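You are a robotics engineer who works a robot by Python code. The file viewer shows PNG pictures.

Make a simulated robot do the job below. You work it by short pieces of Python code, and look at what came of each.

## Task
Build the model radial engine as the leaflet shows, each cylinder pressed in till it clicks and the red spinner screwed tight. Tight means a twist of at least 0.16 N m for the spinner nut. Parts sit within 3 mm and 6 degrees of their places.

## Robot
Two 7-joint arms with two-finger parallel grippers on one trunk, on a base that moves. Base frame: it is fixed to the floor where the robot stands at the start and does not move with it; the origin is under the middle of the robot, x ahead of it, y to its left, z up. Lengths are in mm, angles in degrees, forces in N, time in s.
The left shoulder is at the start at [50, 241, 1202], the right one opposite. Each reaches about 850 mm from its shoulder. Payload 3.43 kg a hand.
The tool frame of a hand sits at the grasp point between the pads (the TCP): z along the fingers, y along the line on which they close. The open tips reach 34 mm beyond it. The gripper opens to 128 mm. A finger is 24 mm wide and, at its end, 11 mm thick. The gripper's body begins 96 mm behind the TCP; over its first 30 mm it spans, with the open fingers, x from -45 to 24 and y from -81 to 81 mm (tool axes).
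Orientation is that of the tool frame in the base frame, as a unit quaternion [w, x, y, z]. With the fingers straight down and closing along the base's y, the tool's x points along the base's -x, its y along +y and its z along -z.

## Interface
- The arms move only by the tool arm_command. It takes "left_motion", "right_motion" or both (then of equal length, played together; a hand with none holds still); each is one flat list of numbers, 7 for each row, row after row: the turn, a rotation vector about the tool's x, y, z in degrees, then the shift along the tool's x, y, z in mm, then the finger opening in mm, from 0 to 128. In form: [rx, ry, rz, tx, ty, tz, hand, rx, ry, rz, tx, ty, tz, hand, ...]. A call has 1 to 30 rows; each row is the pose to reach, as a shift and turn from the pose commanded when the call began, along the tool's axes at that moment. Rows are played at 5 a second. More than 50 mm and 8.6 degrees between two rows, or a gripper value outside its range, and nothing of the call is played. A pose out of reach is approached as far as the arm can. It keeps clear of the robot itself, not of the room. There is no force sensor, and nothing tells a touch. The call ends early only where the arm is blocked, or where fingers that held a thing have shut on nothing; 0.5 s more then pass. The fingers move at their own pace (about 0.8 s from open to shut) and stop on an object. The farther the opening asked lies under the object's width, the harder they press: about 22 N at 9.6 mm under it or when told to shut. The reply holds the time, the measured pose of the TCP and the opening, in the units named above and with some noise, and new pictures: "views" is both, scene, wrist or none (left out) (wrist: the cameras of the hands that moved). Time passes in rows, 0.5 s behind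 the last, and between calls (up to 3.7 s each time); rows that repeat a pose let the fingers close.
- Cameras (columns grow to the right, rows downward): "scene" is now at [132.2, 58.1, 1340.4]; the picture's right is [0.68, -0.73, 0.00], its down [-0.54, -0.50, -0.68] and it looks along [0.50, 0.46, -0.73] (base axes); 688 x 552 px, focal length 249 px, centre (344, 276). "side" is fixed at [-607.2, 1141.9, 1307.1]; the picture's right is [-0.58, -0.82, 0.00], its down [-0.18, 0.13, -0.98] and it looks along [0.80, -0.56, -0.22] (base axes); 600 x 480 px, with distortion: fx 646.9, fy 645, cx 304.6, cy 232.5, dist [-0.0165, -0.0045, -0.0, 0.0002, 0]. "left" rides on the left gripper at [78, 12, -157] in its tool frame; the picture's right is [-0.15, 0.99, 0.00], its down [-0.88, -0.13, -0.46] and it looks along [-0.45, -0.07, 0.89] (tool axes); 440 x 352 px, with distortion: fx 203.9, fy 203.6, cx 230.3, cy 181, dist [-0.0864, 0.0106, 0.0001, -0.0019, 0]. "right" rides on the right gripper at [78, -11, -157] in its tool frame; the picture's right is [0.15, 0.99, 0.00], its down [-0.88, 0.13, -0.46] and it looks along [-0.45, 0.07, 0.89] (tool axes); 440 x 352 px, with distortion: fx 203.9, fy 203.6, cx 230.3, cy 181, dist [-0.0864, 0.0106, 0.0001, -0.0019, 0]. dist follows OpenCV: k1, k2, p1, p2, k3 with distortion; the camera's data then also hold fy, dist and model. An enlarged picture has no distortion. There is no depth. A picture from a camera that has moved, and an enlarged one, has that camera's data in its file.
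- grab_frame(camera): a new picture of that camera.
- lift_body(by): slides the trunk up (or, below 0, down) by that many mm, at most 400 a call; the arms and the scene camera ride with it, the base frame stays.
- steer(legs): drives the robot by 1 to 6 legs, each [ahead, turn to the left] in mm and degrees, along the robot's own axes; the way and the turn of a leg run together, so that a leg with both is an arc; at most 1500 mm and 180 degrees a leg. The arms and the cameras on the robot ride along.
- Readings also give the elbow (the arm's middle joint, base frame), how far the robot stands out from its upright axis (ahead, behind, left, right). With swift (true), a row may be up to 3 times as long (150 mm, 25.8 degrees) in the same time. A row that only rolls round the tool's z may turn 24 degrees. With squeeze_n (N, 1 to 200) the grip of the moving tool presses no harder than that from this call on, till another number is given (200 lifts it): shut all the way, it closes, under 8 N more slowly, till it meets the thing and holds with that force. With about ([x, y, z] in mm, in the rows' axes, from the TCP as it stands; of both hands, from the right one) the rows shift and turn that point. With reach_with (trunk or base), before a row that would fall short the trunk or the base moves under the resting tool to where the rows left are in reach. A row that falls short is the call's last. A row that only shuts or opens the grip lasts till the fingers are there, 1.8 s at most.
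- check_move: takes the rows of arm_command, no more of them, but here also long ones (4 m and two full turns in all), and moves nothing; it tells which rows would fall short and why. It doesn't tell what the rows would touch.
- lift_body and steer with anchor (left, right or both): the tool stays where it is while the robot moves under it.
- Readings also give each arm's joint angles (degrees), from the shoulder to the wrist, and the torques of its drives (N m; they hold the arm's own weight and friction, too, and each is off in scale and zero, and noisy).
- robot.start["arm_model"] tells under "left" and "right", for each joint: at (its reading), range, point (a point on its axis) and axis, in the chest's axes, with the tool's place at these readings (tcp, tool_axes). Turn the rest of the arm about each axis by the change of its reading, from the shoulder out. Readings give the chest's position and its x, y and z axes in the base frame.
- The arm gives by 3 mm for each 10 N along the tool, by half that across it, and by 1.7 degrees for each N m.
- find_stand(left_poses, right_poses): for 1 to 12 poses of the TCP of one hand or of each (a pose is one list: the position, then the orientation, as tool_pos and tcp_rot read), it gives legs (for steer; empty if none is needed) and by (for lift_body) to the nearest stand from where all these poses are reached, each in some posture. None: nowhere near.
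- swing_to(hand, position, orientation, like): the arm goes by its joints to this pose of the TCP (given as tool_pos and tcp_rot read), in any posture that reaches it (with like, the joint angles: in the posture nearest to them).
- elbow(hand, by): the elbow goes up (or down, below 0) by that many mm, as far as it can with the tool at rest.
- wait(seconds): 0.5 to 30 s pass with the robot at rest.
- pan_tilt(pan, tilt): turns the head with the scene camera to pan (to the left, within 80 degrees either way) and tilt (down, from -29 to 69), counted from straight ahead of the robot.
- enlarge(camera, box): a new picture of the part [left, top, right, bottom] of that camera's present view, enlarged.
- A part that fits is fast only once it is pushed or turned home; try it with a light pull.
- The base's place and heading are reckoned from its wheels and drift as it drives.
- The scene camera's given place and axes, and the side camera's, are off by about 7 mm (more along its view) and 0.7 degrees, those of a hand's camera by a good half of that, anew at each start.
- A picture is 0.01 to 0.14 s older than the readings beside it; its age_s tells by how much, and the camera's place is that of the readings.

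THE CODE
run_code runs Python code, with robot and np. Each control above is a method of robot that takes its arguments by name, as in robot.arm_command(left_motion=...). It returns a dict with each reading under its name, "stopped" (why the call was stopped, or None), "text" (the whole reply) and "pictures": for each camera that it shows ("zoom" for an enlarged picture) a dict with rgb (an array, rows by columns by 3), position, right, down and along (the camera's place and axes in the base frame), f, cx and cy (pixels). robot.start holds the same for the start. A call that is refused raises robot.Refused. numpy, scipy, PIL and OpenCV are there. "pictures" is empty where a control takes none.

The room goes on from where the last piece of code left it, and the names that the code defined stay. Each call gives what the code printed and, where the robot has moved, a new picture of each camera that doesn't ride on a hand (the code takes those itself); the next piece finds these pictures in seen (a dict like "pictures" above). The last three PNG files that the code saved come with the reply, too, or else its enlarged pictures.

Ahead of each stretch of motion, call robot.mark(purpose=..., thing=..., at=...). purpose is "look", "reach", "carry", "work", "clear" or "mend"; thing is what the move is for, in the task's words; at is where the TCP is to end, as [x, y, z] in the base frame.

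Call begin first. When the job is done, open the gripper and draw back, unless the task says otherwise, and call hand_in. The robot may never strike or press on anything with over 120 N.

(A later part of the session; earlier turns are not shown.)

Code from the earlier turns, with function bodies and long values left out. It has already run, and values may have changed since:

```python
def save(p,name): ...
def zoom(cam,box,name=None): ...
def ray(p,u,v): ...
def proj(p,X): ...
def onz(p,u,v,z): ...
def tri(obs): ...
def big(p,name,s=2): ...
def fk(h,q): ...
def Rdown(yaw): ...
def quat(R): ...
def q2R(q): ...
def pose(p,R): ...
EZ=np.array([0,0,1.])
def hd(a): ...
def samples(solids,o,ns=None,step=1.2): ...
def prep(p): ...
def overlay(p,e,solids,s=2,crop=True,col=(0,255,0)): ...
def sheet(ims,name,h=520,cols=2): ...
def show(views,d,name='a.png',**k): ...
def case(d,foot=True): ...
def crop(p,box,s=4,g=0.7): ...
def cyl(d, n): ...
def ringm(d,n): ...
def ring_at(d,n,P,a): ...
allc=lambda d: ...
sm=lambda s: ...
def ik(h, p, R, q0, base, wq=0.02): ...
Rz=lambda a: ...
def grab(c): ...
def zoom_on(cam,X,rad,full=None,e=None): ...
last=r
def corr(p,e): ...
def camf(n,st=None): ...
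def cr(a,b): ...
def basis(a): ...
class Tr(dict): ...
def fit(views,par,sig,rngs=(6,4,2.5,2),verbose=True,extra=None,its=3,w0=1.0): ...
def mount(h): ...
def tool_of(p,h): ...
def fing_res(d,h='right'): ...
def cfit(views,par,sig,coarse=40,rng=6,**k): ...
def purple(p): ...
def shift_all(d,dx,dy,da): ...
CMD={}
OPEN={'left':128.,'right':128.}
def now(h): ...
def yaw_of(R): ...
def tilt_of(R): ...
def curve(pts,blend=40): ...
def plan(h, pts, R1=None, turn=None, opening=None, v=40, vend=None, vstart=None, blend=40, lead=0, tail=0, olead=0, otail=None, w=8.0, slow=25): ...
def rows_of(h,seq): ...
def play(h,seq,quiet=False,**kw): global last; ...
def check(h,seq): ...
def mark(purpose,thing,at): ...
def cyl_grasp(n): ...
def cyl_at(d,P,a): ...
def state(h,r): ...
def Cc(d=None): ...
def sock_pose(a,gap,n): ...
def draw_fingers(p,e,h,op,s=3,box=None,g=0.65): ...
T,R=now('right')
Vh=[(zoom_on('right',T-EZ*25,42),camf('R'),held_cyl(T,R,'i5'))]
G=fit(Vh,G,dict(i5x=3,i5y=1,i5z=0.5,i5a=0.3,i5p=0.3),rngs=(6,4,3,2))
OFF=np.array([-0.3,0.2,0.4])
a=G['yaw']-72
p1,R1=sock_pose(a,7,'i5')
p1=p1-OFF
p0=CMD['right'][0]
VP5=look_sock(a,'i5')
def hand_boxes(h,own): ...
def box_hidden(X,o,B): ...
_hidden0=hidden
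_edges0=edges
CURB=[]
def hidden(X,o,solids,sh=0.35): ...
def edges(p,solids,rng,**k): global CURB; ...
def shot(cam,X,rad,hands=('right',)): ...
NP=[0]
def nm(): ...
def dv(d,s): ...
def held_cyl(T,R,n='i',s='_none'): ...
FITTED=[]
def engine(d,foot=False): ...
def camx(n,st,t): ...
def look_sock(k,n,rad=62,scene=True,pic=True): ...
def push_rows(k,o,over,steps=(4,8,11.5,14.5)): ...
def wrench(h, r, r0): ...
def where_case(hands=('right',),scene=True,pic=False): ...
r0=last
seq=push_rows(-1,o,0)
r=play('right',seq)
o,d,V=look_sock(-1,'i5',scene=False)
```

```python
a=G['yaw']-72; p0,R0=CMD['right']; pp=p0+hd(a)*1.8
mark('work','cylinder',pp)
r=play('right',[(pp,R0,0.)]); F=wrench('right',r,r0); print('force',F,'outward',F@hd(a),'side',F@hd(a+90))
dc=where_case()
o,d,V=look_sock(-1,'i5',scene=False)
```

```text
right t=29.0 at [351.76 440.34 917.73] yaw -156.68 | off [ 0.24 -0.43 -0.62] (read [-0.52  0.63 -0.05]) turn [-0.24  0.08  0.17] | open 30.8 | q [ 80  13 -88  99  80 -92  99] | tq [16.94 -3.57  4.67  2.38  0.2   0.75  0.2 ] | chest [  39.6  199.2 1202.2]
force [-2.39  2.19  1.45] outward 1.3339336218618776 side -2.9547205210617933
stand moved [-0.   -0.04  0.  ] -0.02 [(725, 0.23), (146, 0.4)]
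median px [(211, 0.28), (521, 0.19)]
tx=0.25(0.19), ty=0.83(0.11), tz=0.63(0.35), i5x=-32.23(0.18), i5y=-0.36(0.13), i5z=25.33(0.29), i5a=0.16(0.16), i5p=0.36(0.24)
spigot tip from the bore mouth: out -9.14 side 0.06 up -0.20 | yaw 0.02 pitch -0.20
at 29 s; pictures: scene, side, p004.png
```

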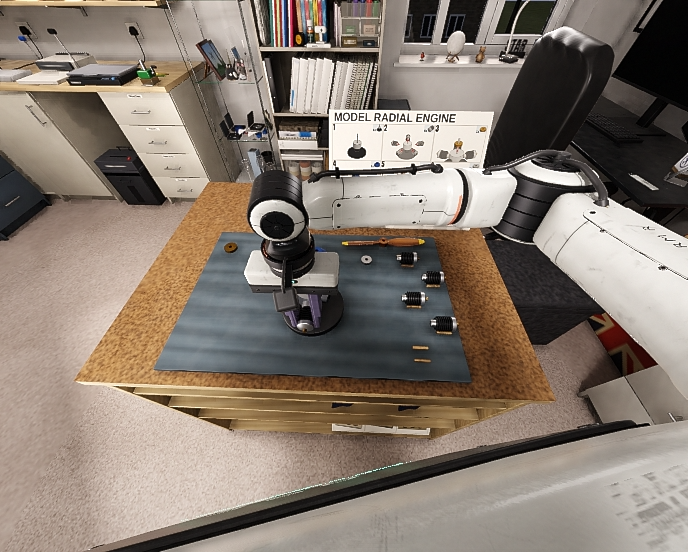

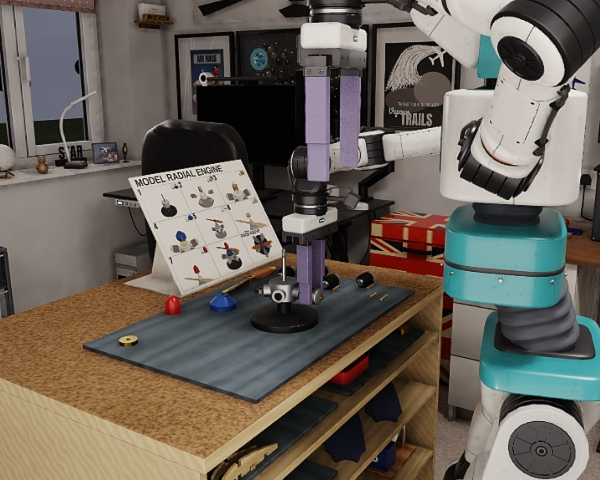

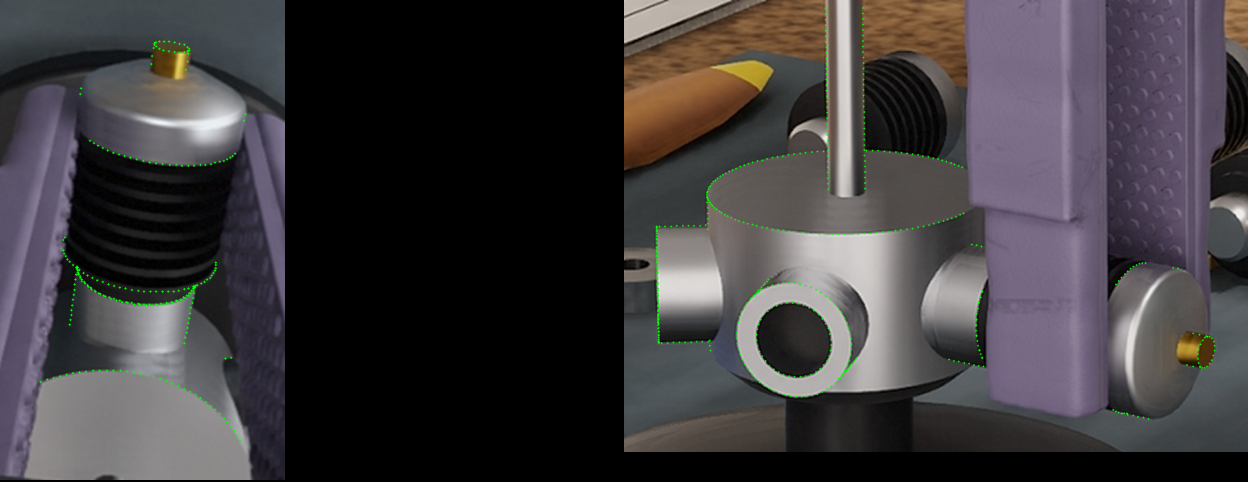

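```python
seat=p0+hd(a+90)*1.0
mark('work','cylinder',seat-hd(a)*4.5)
r=play('right',[(seat-hd(a)*1.5,R0,0.),(seat-hd(a)*4.5,R0,0.)]); F=wrench('right',r,r0); print('force',F,'outward',F@hd(a),'side',F@hd(a+90))
dc=where_case()
```

```text
right t=29.6 at [350.48 440.02 918.74] yaw -156.57 | off [-7.23 -2.31  0.39] (read [-6.61 -0.92 -0.05]) turn [-0.29  0.3   0.29] | open 30.8 | q [ 80  13 -88  98  81 -92  99] | tq [20.02  2.66  5.63 -2.42 -2.43  0.29 -0.07] | chest [  37.6  199.6 1201.5]
force [8.27 6.29 1.56] outward -10.081107196052887 side -2.536871822096465
stand moved [-0.04 -0.03  0.  ] -0.06 [(735, 0.23), (143, 0.33)]
at 30 s; pictures: scene, side, 187_zoom.png, 190_zoom.png
```

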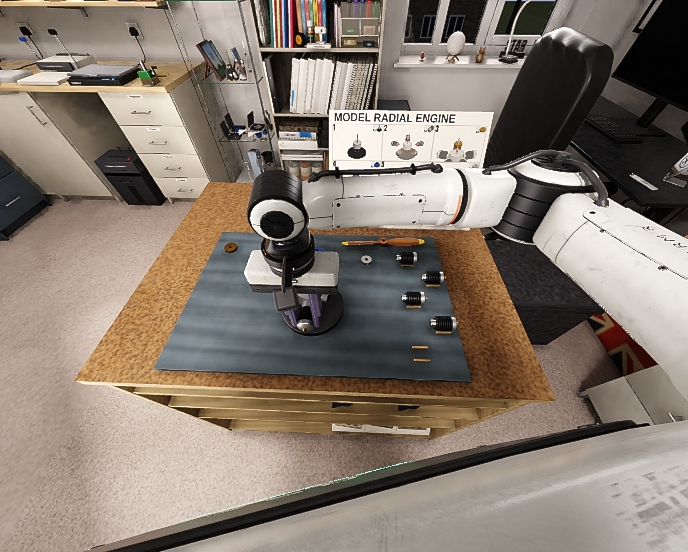

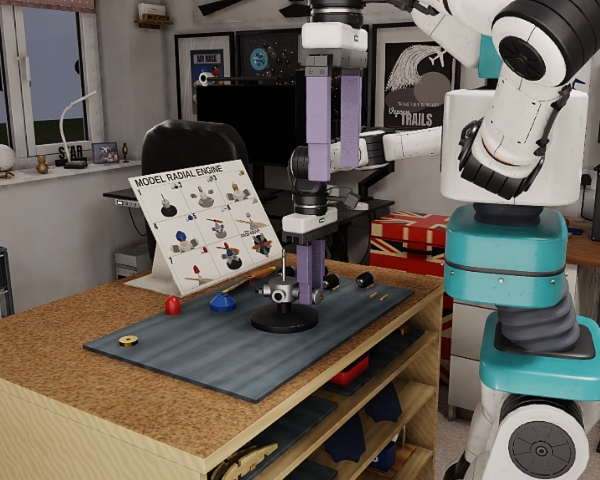

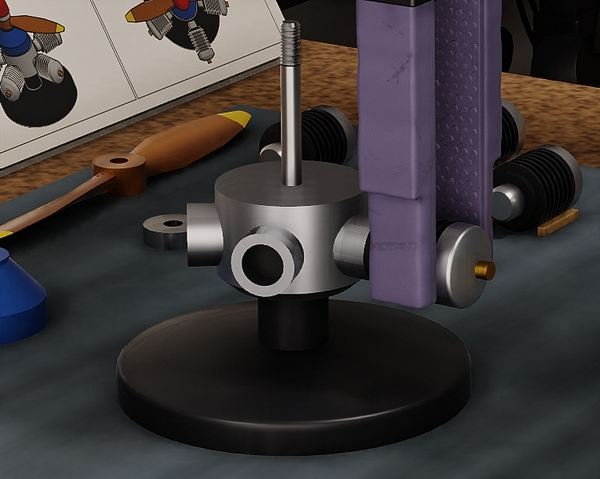

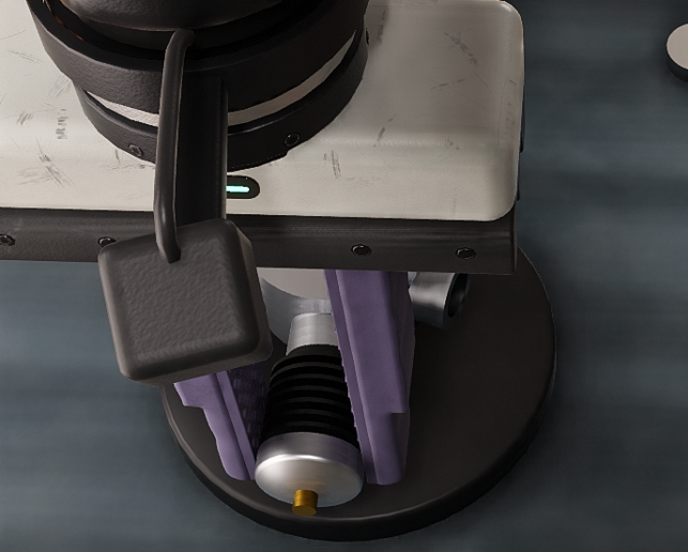

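```python
print(last['robot x, y, heading'],last['chest axes'])
mark('work','cylinder',seat+hd(a)*4.5)
r=play('right',[(seat,R0,0.),(seat+hd(a)*4.5,R0,0.)]); F=wrench('right',r,r0); print('force',F,'outward',F@hd(a),'side',F@hd(a+90))
print(last['robot x, y, heading'],last['chest axes'])
dc=where_case()
o,d,V=look_sock(-1,'i5',scene=False)
```

```text
[40.2, 200.1, 36.9] [[0.7996, 0.6006, 0.0009], [-0.6006, 0.7996, 0.0001], [-0.0007, -0.0006, 1.0]]
right t=30.2 at [351.18 440.04 918.39] yaw -156.82 | off [1.75 1.25 0.04] (read [ 1.47  2.51 -0.05]) turn [ 0.   -0.07  0.03] | open 30.8 | q [ 80  13 -88  99  80 -92 100] | tq [15.39 -3.09  4.42  3.04  1.19  0.1   0.17] | chest [  40.4  199.9 1202.6]
force [-4.1  -1.9   2.59] outward 4.513926573216612 side 0.13893272907722518
[40.6, 200.4, 36.9] [[0.7996, 0.6005, -0.0008], [-0.6005, 0.7996, 0.0001], [0.0006, 0.0004, 1.0]]
stand moved [ 0.06 -0.07  0.  ] -0.06 [(735, 0.22), (130, 0.3)]
median px [(216, 0.3), (528, 0.2)]
tx=0.61(0.19), ty=1.00(0.11), tz=0.25(0.34), i5x=-32.32(0.17), i5y=-0.33(0.13), i5z=25.55(0.29), i5a=0.15(0.16), i5p=0.29(0.24)
spigot tip from the bore mouth: out -9.09 side 0.07 up -0.02 | yaw -0.12 pitch -0.35
at 30 s; pictures: scene, side, p005.png
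```

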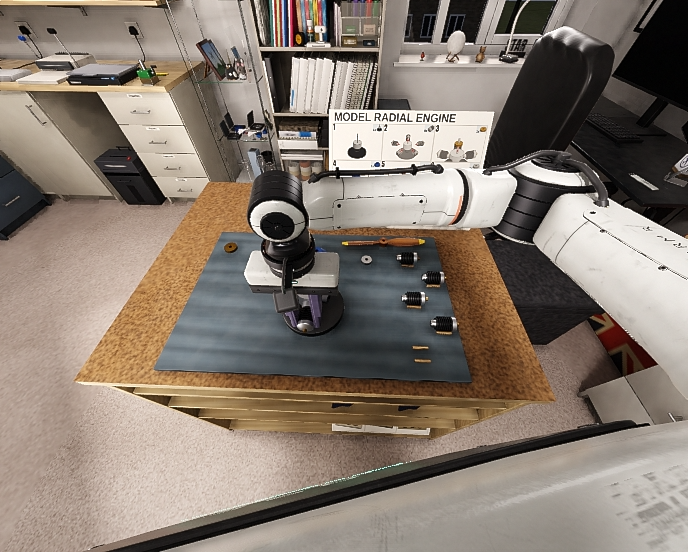

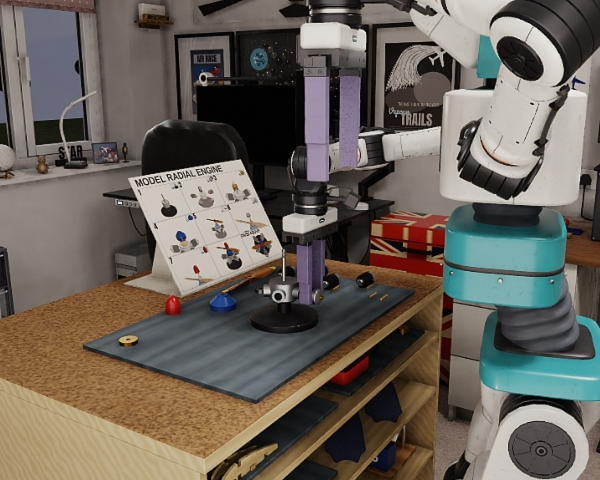

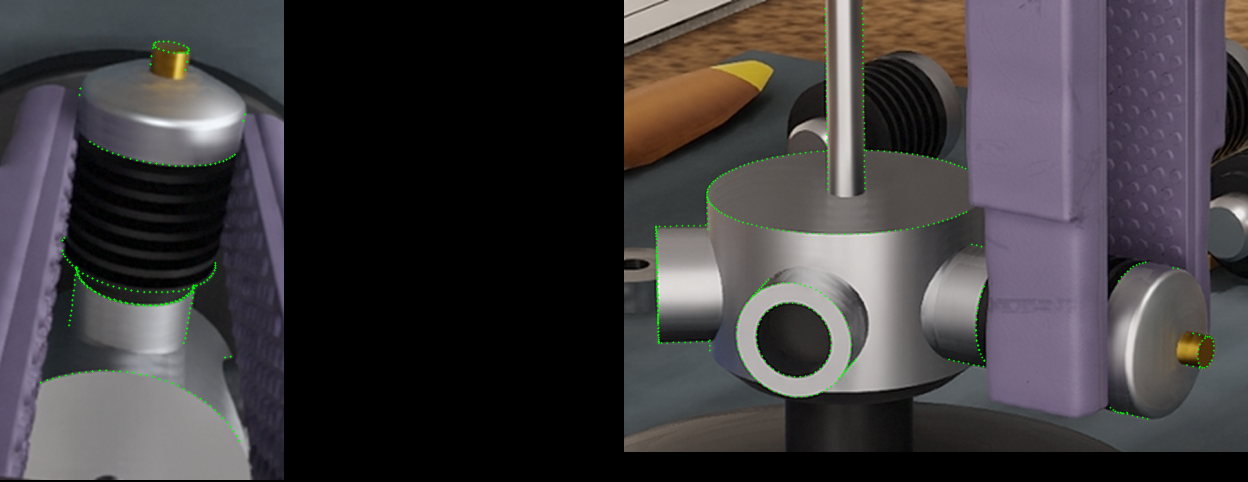

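```python
FITTED.append(-1)
def release_cyl(k,toward,up=46):
    p0,R0=CMD['right']; a=G['yaw']+72*k; e=p0+EZ*up+hd(a)*4+toward
    mark('clear','cylinder',e)
    q=p0-hd(a)*1.5
    seq=[(p0,R0,54.)]; OPEN['right']=54.; seq+=plan('right',[p0+EZ*(up-6),e],blend=10,v=25,vend=14)
    play('right',seq,quiet=True)
def cyl_grasp(n):
    a=G['yaw']+18; return dv(G,'c'+n)+hd(a)*31.5+EZ*24.6,Rdown(a)
def look_grasp(n):
    X=dv(G,'c'+n)+hd(-67)*30; T,R=now('right'); m=lambda d:cyl(d,'c'+n)
    V=[(shot('right',X,42),camf('R','t'),m)]
    for o in '12345':
        if o<n: V.append((shot('right',dv(G,'c'+o)+hd(-67)*30,42),camf('R','t'),(lambda o:lambda d:cyl(d,'c'+o))(o)))
    d=fit(V,G,{'t'+c:(0,1.) for c in 'xyz'},rngs=(9,6,4,3,2)); ih=R.T@(dv(G,'c'+n)-T-dv(d,'t')); print('spigot tip in the tool frame',ih)
    sd=zoom_on('side',X,45); u=proj(corr(sd,camf('D','u')(G)),X)[0].astype(int)
    sheet([overlay(V[0][0],V[0][1](d),m(d)),crop(sd,[u[0]-110,u[1]-100,u[0]+110,u[1]+90],3,.6)],nm(),h=450)
    return ih
g,Rg=cyl_grasp('4'); p0=CMD['right'][0]; u=(g-p0)*[1,1,0]; u/=np.linalg.norm(u)
release_cyl(-1,u*8)
seq=plan('right',[g+EZ*75,g],Rg,turn=90,blend=45,tail=40,vstart=16,vend=5)
mark('reach','cylinder',g); r=play('right',seq)
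ih=look_grasp('4')
```

```text
right t=35.2 at [488.63 189.03 866.75] yaw -66.85 | off [-1.03  1.86 -1.71] (read [-1.26  0.83 -1.46]) turn [-0.06  0.03  0.  ] | open 53.6 | q [ 74  67 -92 124  75 -80 -18] | tq [10.45  2.59  2.77  1.99  0.11  0.08  0.14] | chest [  39.8  199.7 1200.9]
median px [(151, 0.55), (97, 0.59), (158, 0.3), (20, 0.26)]
tx=0.15(0.02), ty=-0.53(0.04), tz=0.75(0.06)
spigot tip in the tool frame [-29.95  -0.31  23.61]
at 35 s; pictures: scene, side, p006.png
```

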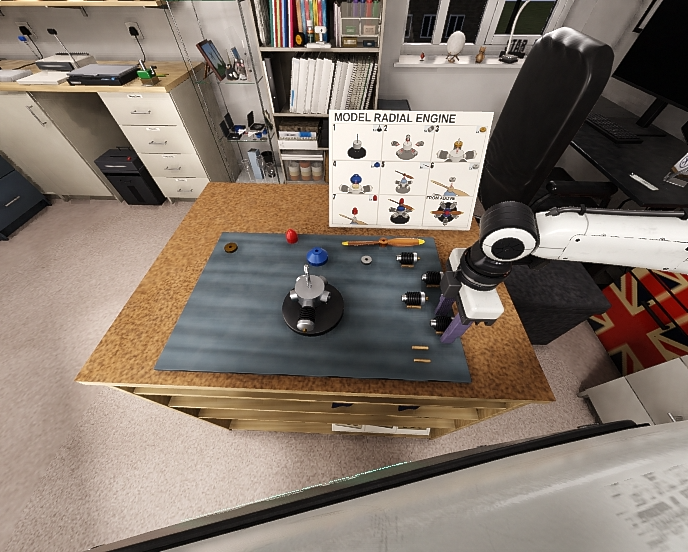

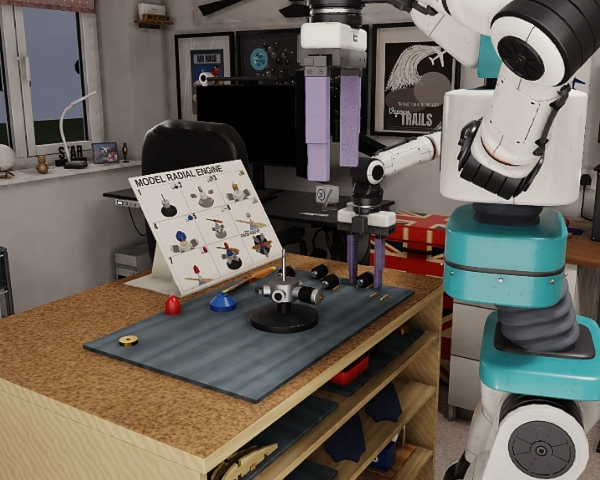

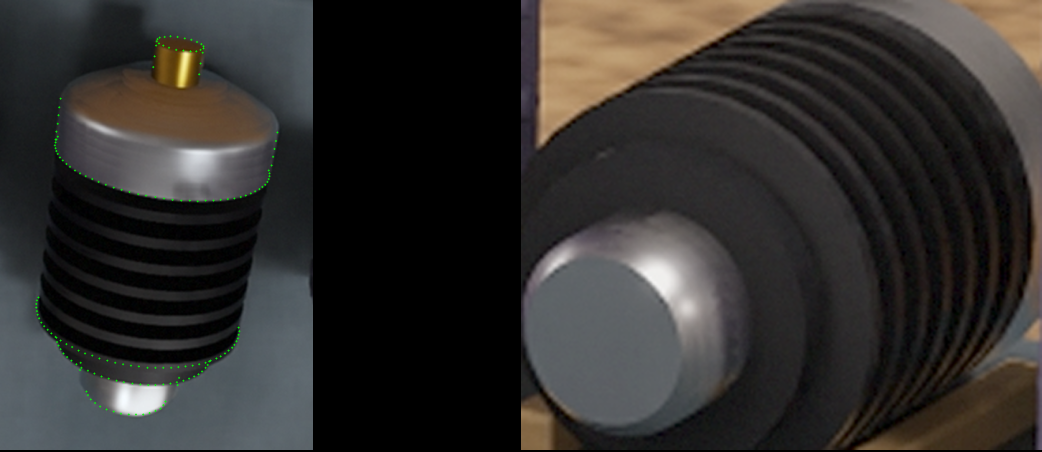

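```python
def grip_cyl(n,ih):
    p0,R0=CMD['right']; r=play('right',[(p0,R0,0.)])
    assert 29.5<r['right_opening']<31.6
    T,R=now('right'); i='i'+n; G.update({i+'x':ih[0],i+'y':-0.33,i+'z':ih[2],i+'a':0.2,i+'p':0.3})
    d=fit([(shot('right',T-EZ*25,42),camf('R'),held_cyl(T,R,i))],G,{i+'x':1,i+'y':.3,i+'z':.5,i+'a':.2,i+'p':.3},rngs=(5,3,2))
    G.update(d)
grip_cyl('4',ih)
k=-2; a=G['yaw']+72*k; p1,R1=sock_pose(a,7,'i4'); p0=CMD['right'][0]
def at(ang,rad,z): return np.r_[(Cc()+hd(ang)*rad)[:2],z]
seq=plan('right',[[p0[0],p0[1],925],at(215,78,966),at(150,96,950),p1+hd(a)*8+EZ*2,p1],R1,turn=-162,blend=[35,50,25,6],lead=18,tail=18,vstart=4,v=30)
print([np.round(s[0]).astype(int).tolist() for s in seq]); check('right',seq)
```

```text
right t=36.6 at [488.32 188.75 866.78] yaw -66.82 | off [-1.34  1.58 -1.68] (read [-1.56  0.53 -1.36]) turn [-0.05  0.06  0.03] | open 31.0 | q [ 74  67 -92 124  75 -80 -18] | tq [11.29  1.85  3.85  1.64  0.02 -0.11  0.14] | chest [  40.   199.8 1200.9]
median px [(133, 0.25)]
i4x=-30.21(0.13), i4y=-0.24(0.08), i4z=23.73(0.22), i4a=0.14(0.10), i4p=0.22(0.17)
[[490, 187, 879], [489, 188, 899], [485, 195, 918], [475, 211, 929], [465, 228, 932], [454, 246, 935], [443, 264, 938], [432, 282, 942], [421, 299, 945], [410, 317, 948], [400, 335, 951], [389, 353, 954], [378, 371, 957], [367, 388, 960], [358, 407, 962], [350, 427, 962], [343, 446, 961], [338, 467, 958], [333, 487, 955], [332, 507, 949], [340, 521, 936], [351, 529, 922], [360, 525, 917]]
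23 rows: every row is in reach
at 37 s; pictures: scene, side, 232_zoom.png
```

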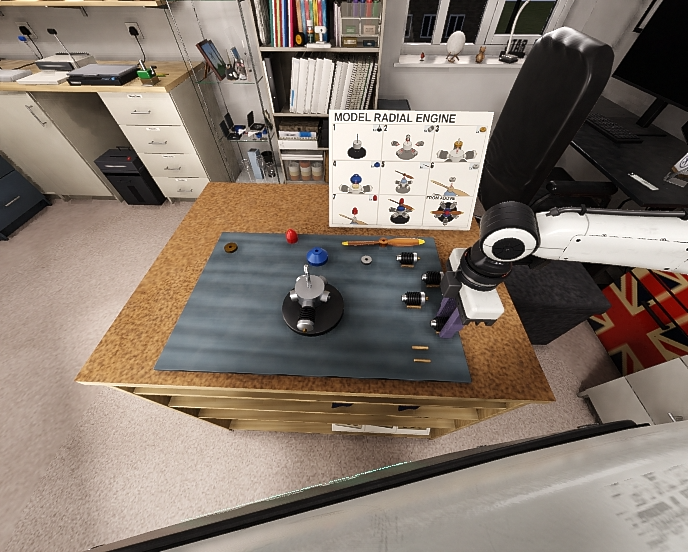

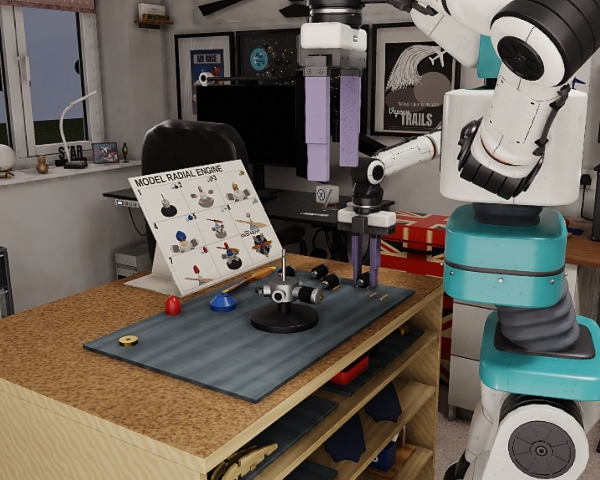

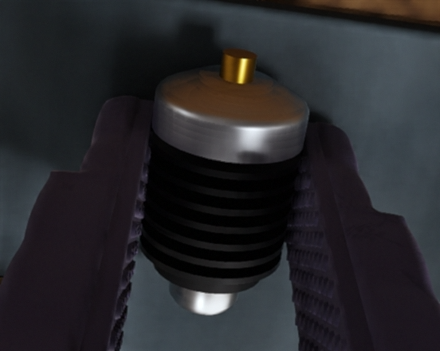

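```python
def ease(seq,h='right',z=3.5):
    p0,R0=CMD[h]; return [(p0+EZ*z,R0,OPEN[h])]+seq
mark('carry','cylinder',p1-hd(a)*16)
r0=play('right',ease(seq))
o,d,V=look_sock(k,'i4')
```

```text
right t=41.8 at [359.01 525.69 917.91] yaw 131.22 | off [-0.7   0.56  1.05] (read [-0.81  1.87  2.03]) turn [ 0.11 -0.01  0.08] | open 31.1 | q [ 80  -1 -86  74  79 -91 161] | tq [17.46 -1.9   3.65  1.56  0.07  0.02  0.11] | chest [  40.5  199.5 1201.1]
median px [(232, 0.24), (419, 0.27), (596, 0.3)]
tx=0.86(0.13), ty=0.90(0.12), tz=0.57(0.27), i4x=-29.98(0.16), i4y=-0.23(0.09), i4z=23.56(0.26), i4a=0.07(0.12), i4p=-0.20(0.13)
spigot tip from the bore mouth: out 8.26 side -1.17 up 1.74 | yaw 0.01 pitch 0.28
at 42 s; pictures: scene, side, p007.png
```

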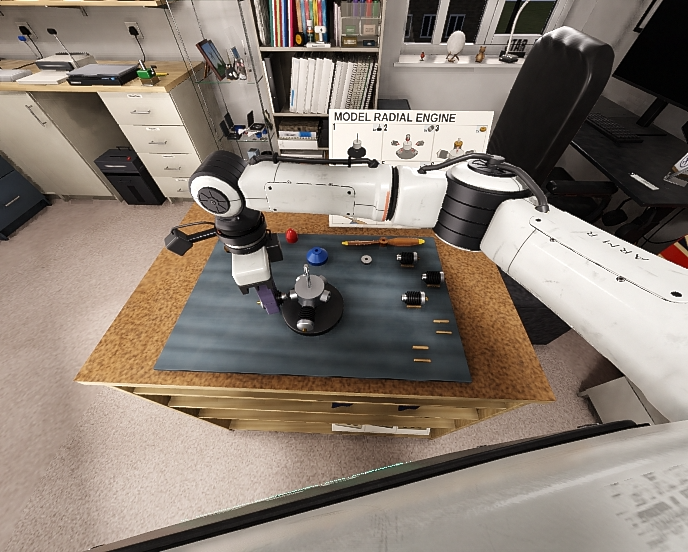

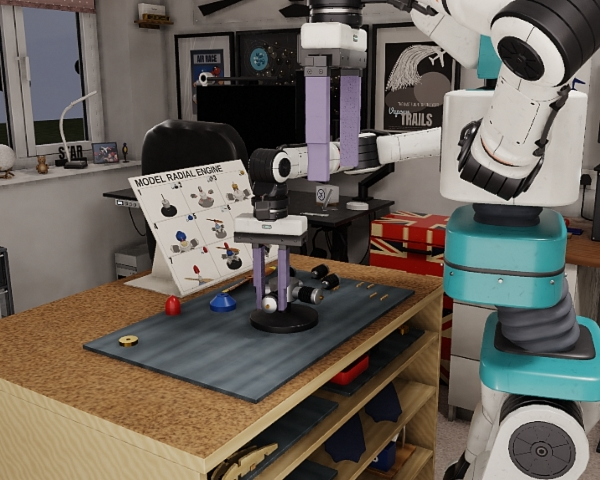

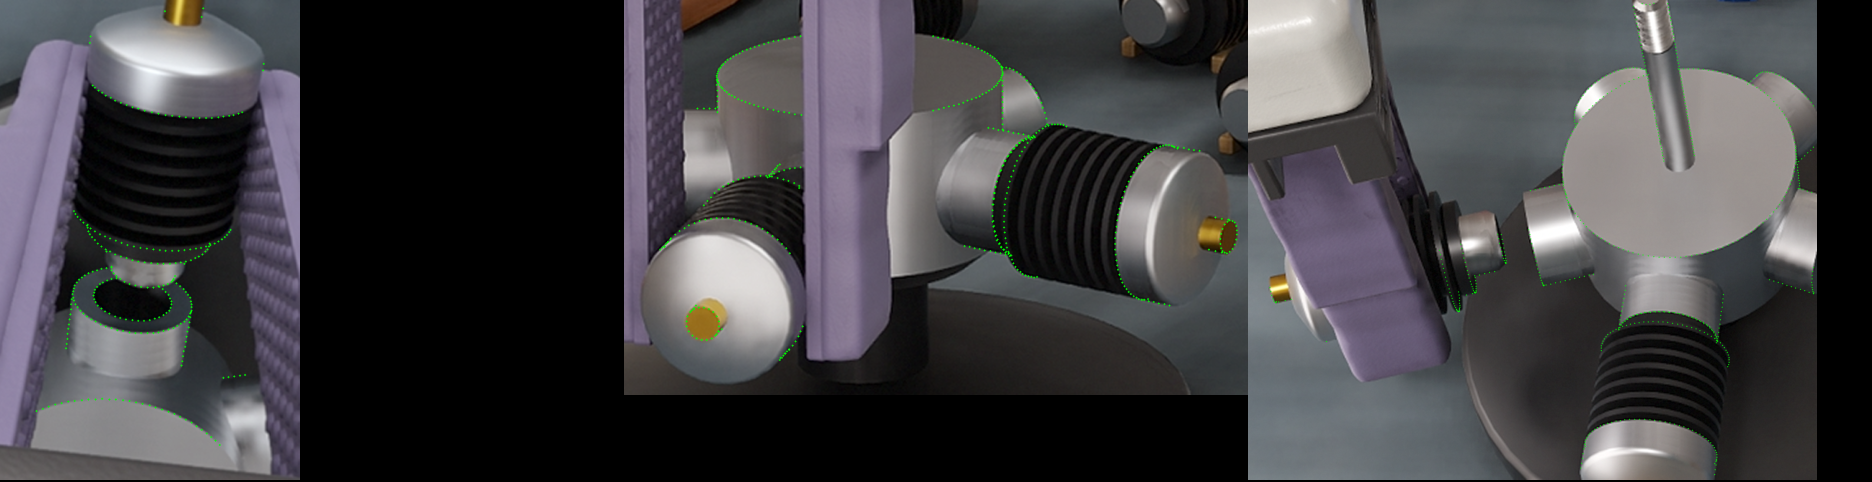

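```python
o,d,V=look_sock(k,'i4',pic=False)
def keep(d,i):
    for c in 'xyzap': G[i+c]=d[i+c]
keep(d,'i4')
def press(k,o,over,r0,gain=0.85):
    a=G['yaw']+72*k; seq=push_rows(k,o*[1,gain,gain],over,steps=(3,6,9,12,14.5))
    mark('work','cylinder',seq[-1][0]); r=play('right',seq); F=wrench('right',r,r0)
    print('force outward %.1f side %.1f up %.1f'%(F@hd(a),F@hd(a+90),F[2])); return seq[-1][0]+hd(a)*over
seat=press(k,o,4,r0)
dc=where_case()
o,d,V=look_sock(k,'i4')
```

```text
median px [(231, 0.22), (424, 0.27), (594, 0.29)]
tx=0.85(0.13), ty=0.90(0.12), tz=0.57(0.26), i4x=-29.98(0.16), i4y=-0.25(0.09), i4z=23.56(0.26), i4a=0.10(0.11), i4p=-0.20(0.13)
spigot tip from the bore mouth: out 8.26 side -1.15 up 1.75 | yaw -0.02 pitch 0.28
right t=43.2 at [368.78 511.61 915.96] yaw 131.36 | off [-4.19  3.13  0.57] (read [-3.27  4.53  0.72]) turn [0.32 0.16 0.22] | open 31.1 | q [ 80   2 -86  78  79 -91 161] | tq [17.23  2.24  3.19  1.46  0.25 -3.11  0.03] | chest [  39.7  200.4 1201.1]
force outward -11.0 side 4.7 up 5.9
stand moved [-0.04  0.08  0.  ] -0.01 [(569, 0.41), (780, 0.26)]
median px [(206, 0.24), (390, 0.26), (490, 0.28)]
tx=1.40(0.12), ty=1.20(0.11), tz=1.11(0.26), i4x=-30.11(0.13), i4y=-0.22(0.10), i4z=23.77(0.24), i4a=0.13(0.12), i4p=-0.07(0.14)
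spigot tip from the bore mouth: out -8.92 side 0.05 up -0.03 | yaw 0.09 pitch 0.42
at 43 s; pictures: scene, side, p008.png
```

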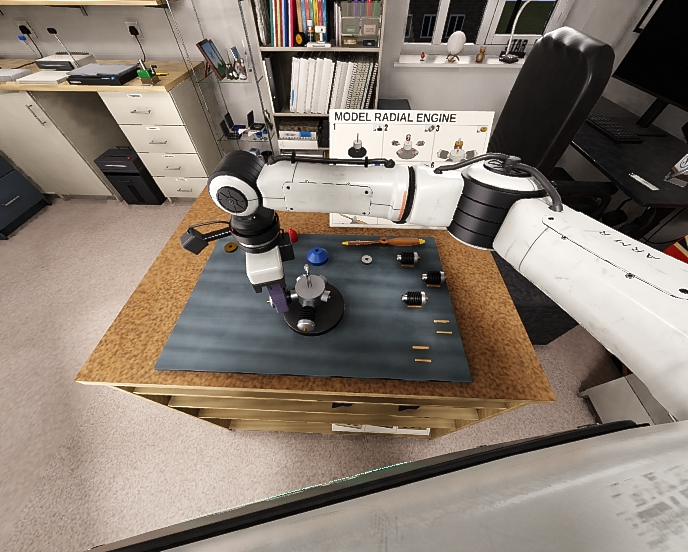

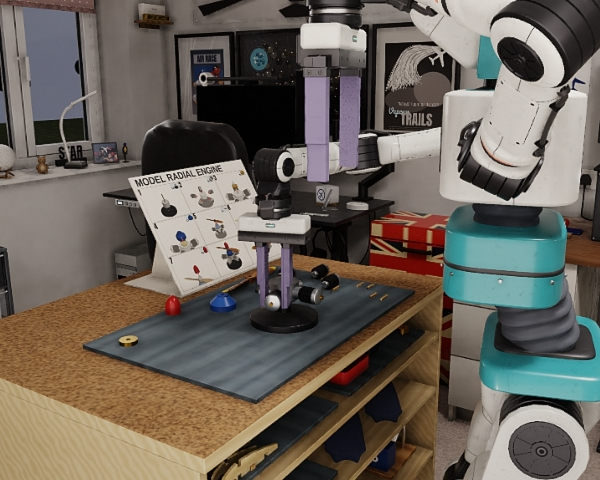

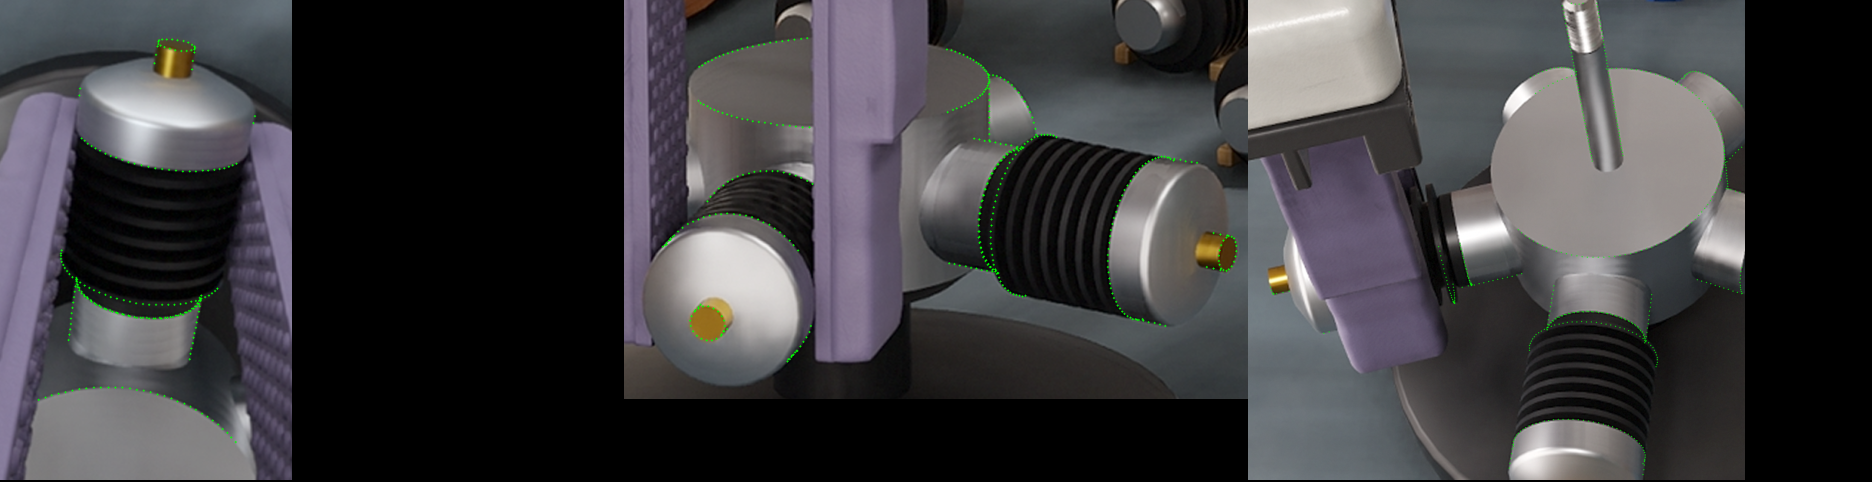

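```python
def pull(k,seat,by,r0):
    a=G['yaw']+72*k; R0=CMD['right'][1]; mark('work','cylinder',seat+hd(a)*by)
    r=play('right',[(seat,R0,0.),(seat+hd(a)*by,R0,0.)]); F=wrench('right',r,r0)
    print('force outward %.1f side %.1f up %.1f'%(F@hd(a),F@hd(a+90),F[2]))
pull(k,seat,3.5,r0)
o,d,V=look_sock(k,'i4')
```

```text
right t=43.9 at [369.47 511.4  915.65] yaw 131.20 | off [ 1.44 -2.72  0.27] (read [ 1.67 -1.02  0.62]) turn [0.09 0.07 0.06] | open 31.1 | q [ 80   2 -86  78  79 -92 161] | tq [17.9  -3.85  4.48  2.37  0.31  0.82  0.18] | chest [  40.2  199.7 1201. ]
force outward 3.3 side 0.0 up 0.8
median px [(189, 0.24), (391, 0.25), (481, 0.28)]
tx=0.81(0.12), ty=1.49(0.11), tz=1.11(0.26), i4x=-30.08(0.14), i4y=-0.33(0.11), i4z=23.52(0.25), i4a=0.20(0.13), i4p=0.10(0.14)
spigot tip from the bore mouth: out -8.99 side 0.14 up 0.04 | yaw -0.15 pitch 0.01
at 44 s; pictures: scene, side, p009.png
```

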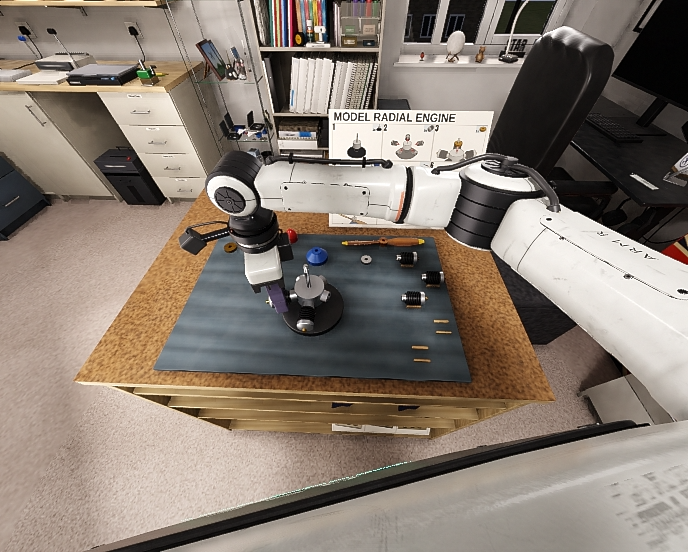

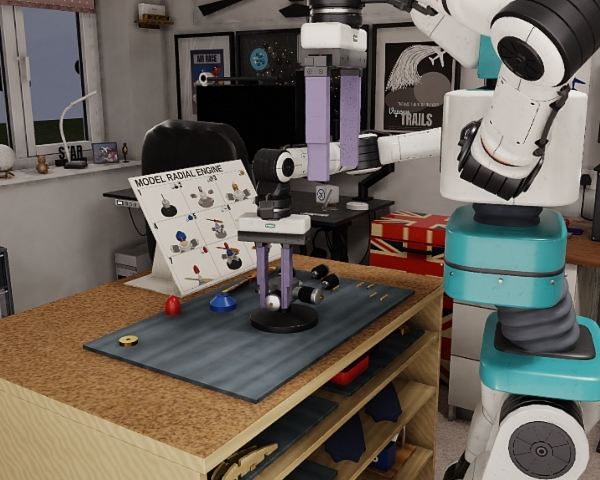

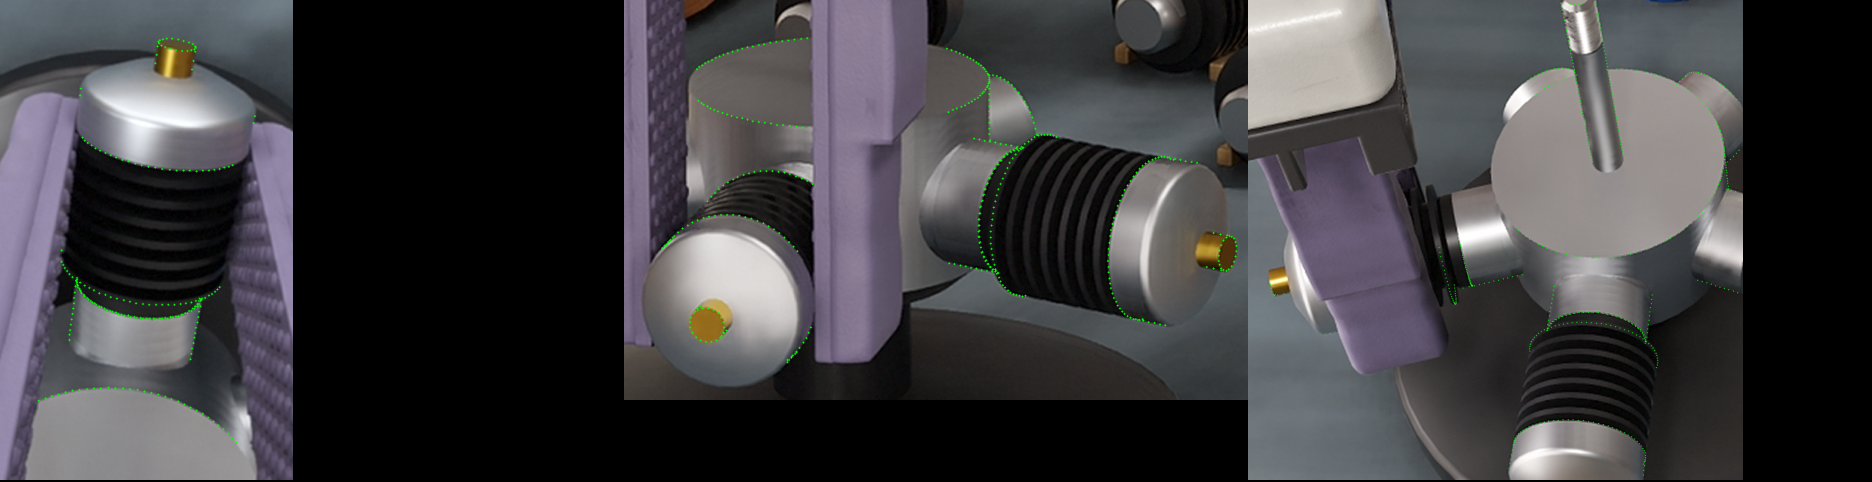

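```python
FITTED.append(-2)
def shaft_gap(seq):
    m=1e9
    for p,R,o in seq:
        if p[2]-34>G['z']+70: continue
        x=R.T@(Cc()-p); dx=max(abs(x[0])-12,0); y=abs(x[1]); dy=max(o/2-y,y-o/2-17,0); m=min(m,np.hypot(dx,dy)-4)
    return m
g,Rg=cyl_grasp('3'); g=g+[0.6,-0.8,0.8]
release_cyl(-2,hd(221)*7,up=50)
seq=plan('right',[at(180,78,968),at(235,80,968),g+EZ*80,g],Rg,turn=162,blend=[30,40,45],tail=40,vstart=16,vend=5)
print('gap to shaft',shaft_gap(seq),len(seq)); assert shaft_gap(seq)>15
mark('reach','cylinder',g); r=play('right',seq)
ih=look_grasp('3')
```

```text
gap to shaft 35.75739353282442 23
right t=51.0 at [525.77 261.77 868.96] yaw -66.80 | off [ 0.26  0.44 -0.5 ] (read [ 0.6   1.17 -2.05]) turn [-0.15  0.17  0.06] | open 53.6 | q [ 74  53 -88 108  78 -83 -20] | tq [13.16  1.25  3.56  1.45  0.06  0.13  0.04] | chest [  41.4  200.2 1202.2]
median px [(149, 0.39), (151, 0.39), (160, 0.31)]
tx=0.08(0.02), ty=0.42(0.03), tz=0.72(0.06)
spigot tip in the tool frame [-31.85   0.77  25.6 ]
at 51 s; pictures: scene, side, p010.png
```

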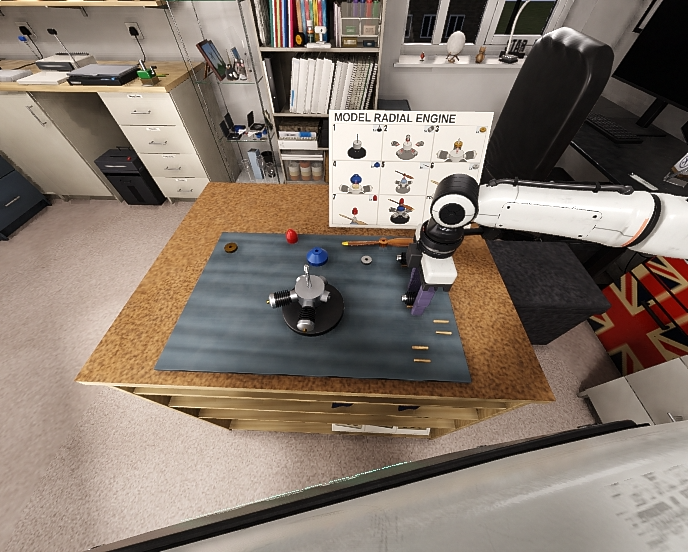

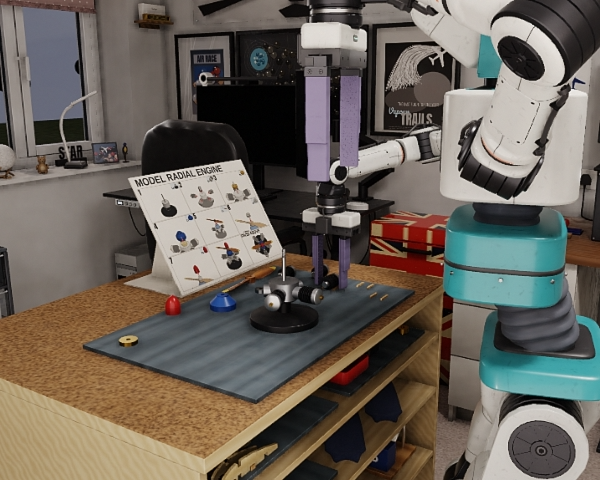

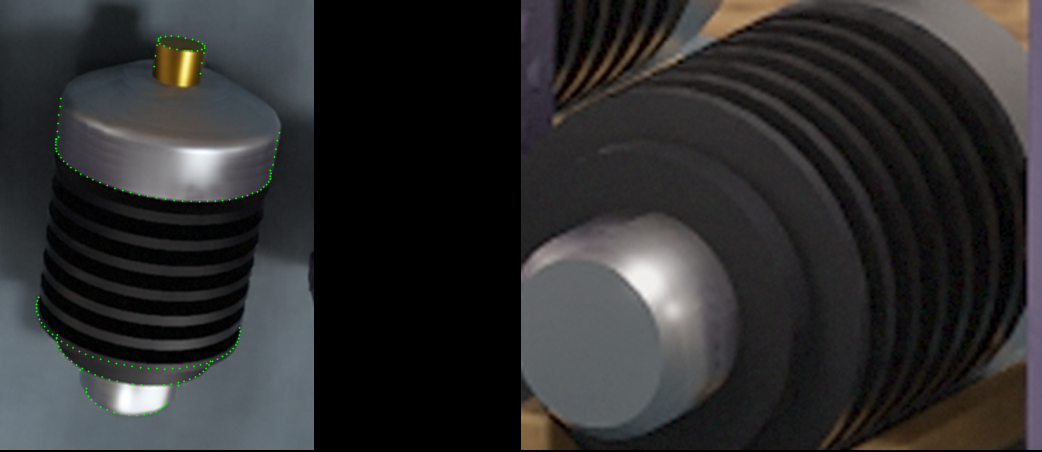

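```python
def grip_cyl(n,ih):
    p0,R0=CMD['right']; adj=np.array([0,ih[1]+0.3,ih[2]-24.1]); seq=[]
    if np.abs(adj).max()>0.6: p0=p0+R0@adj; ih=ih-adj; seq=[(p0,R0,44.)]
    mark('reach','cylinder',p0)
    r=play('right',seq+[(p0,R0,0.)])
    assert 29.5<r['right_opening']<31.6
    T,R=now('right'); i='i'+n; G.update({i+'x':ih[0],i+'y':-0.3,i+'z':ih[2],i+'a':0.15,i+'p':0.1})
    d=fit([(shot('right',T-EZ*25,42),camf('R'),held_cyl(T,R,i))],G,{i+'x':1,i+'y':.3,i+'z':.6,i+'a':.2,i+'p':.3},rngs=(5,3,2))
    G.update(d)
grip_cyl('3',ih)
k=0; a=G['yaw']+72*k; p1,R1=sock_pose(a,7,'i3'); p0=CMD['right'][0]
seq=plan('right',[[p0[0],p0[1],912],p1+hd(a)*25,p1],R1,turn=-18,blend=[28,22],lead=18,tail=15,vstart=4,v=28)
mark('carry','cylinder',p1-hd(a)*16)
r0=play('right',ease(seq))
o,d,V=look_sock(k,'i3')
```

```text
right t=52.0 at [523.92 261.51 868.17] yaw -66.79 | off [-0.6   0.6   0.22] (read [-0.22  1.69 -0.85]) turn [-0.09  0.11  0.07] | open 31.0 | q [ 74  53 -88 109  77 -82 -20] | tq [12.96  1.13  3.36  1.92  0.34 -0.02  0.12] | chest [  41.6  200.2 1202.2]
median px [(131, 0.29)]
i3x=-31.92(0.13), i3y=-0.30(0.08), i3z=24.09(0.22), i3a=0.17(0.10), i3p=0.07(0.17)
right t=54.4 at [415.41 387.85 917.02] yaw -84.69 | off [-2.44  1.41 -0.21] (read [-2.35  2.46 -0.33]) turn [0.2  0.15 0.17] | open 30.9 | q [ 78  27 -85 105  80 -92  19] | tq [15.15 -0.11  3.9   1.47  0.05  0.12  0.08] | chest [  41.5  200.2 1202.2]
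median px [(286, 0.29), (742, 0.29), (298, 0.35)]
tx=1.24(0.06), ty=0.05(0.14), tz=1.30(0.21), i3x=-31.87(0.14), i3y=-0.19(0.11), i3z=23.88(0.22), i3a=-0.01(0.14), i3p=0.17(0.18)
spigot tip from the bore mouth: out 5.41 side -1.32 up 1.42 | yaw 0.19 pitch -0.38
at 54 s; pictures: scene, side, p011.png
```

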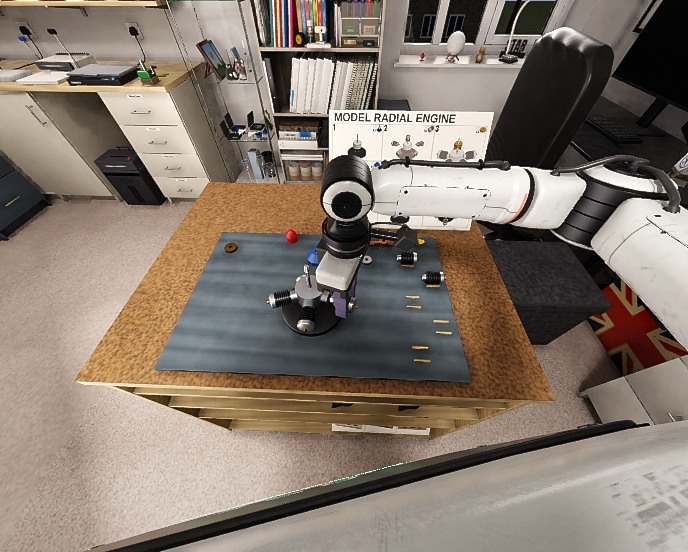

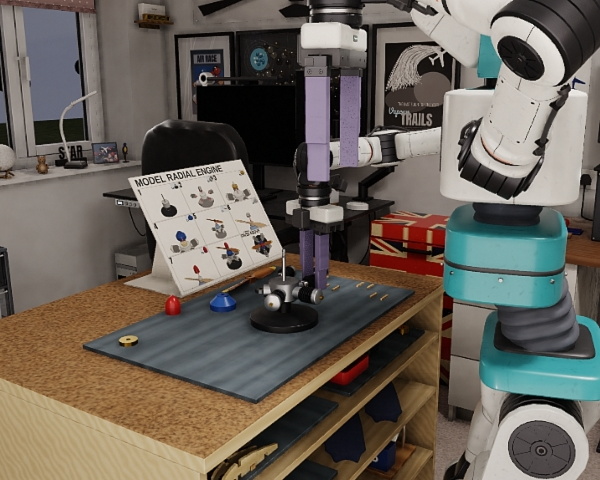

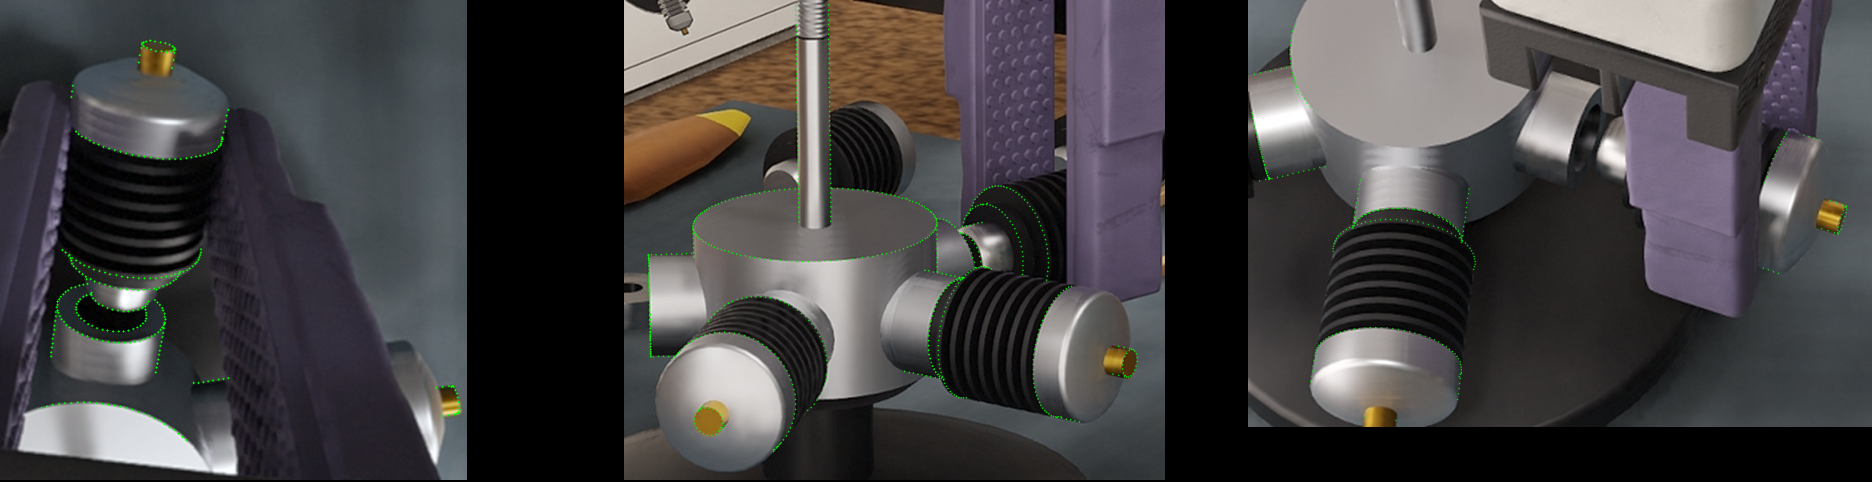

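```python
keep(d,'i3')
seat=press(k,o,5,r0)
dc=where_case()
o,d,V=look_sock(k,'i3')
```

```text
right t=56.0 at [415.35 401.58 916.15] yaw -84.78 | off [-1.88 -4.29  0.13] (read [-1.23 -2.47  1.08]) turn [-0.31  0.19  0.07] | open 30.9 | q [ 79  24 -86 101  80 -92  18] | tq [18.27 -3.3   5.2   0.66 -0.74  3.05  0.1 ] | chest [  40.5  198.7 1202.1]
force outward -11.5 side -0.2 up -2.7
stand moved [-0.06 -0.04  0.  ] -0.05 [(914, 0.28), (541, 0.34)]
median px [(273, 0.27), (705, 0.28), (279, 0.28)]
tx=1.25(0.08), ty=0.95(0.12), tz=1.14(0.21), i3x=-31.85(0.14), i3y=-0.21(0.13), i3z=23.86(0.22), i3a=0.01(0.16), i3p=0.31(0.21)
spigot tip from the bore mouth: out -8.95 side -0.02 up 0.13 | yaw 0.06 pitch -0.02
at 56 s; pictures: scene, side, p012.png
```

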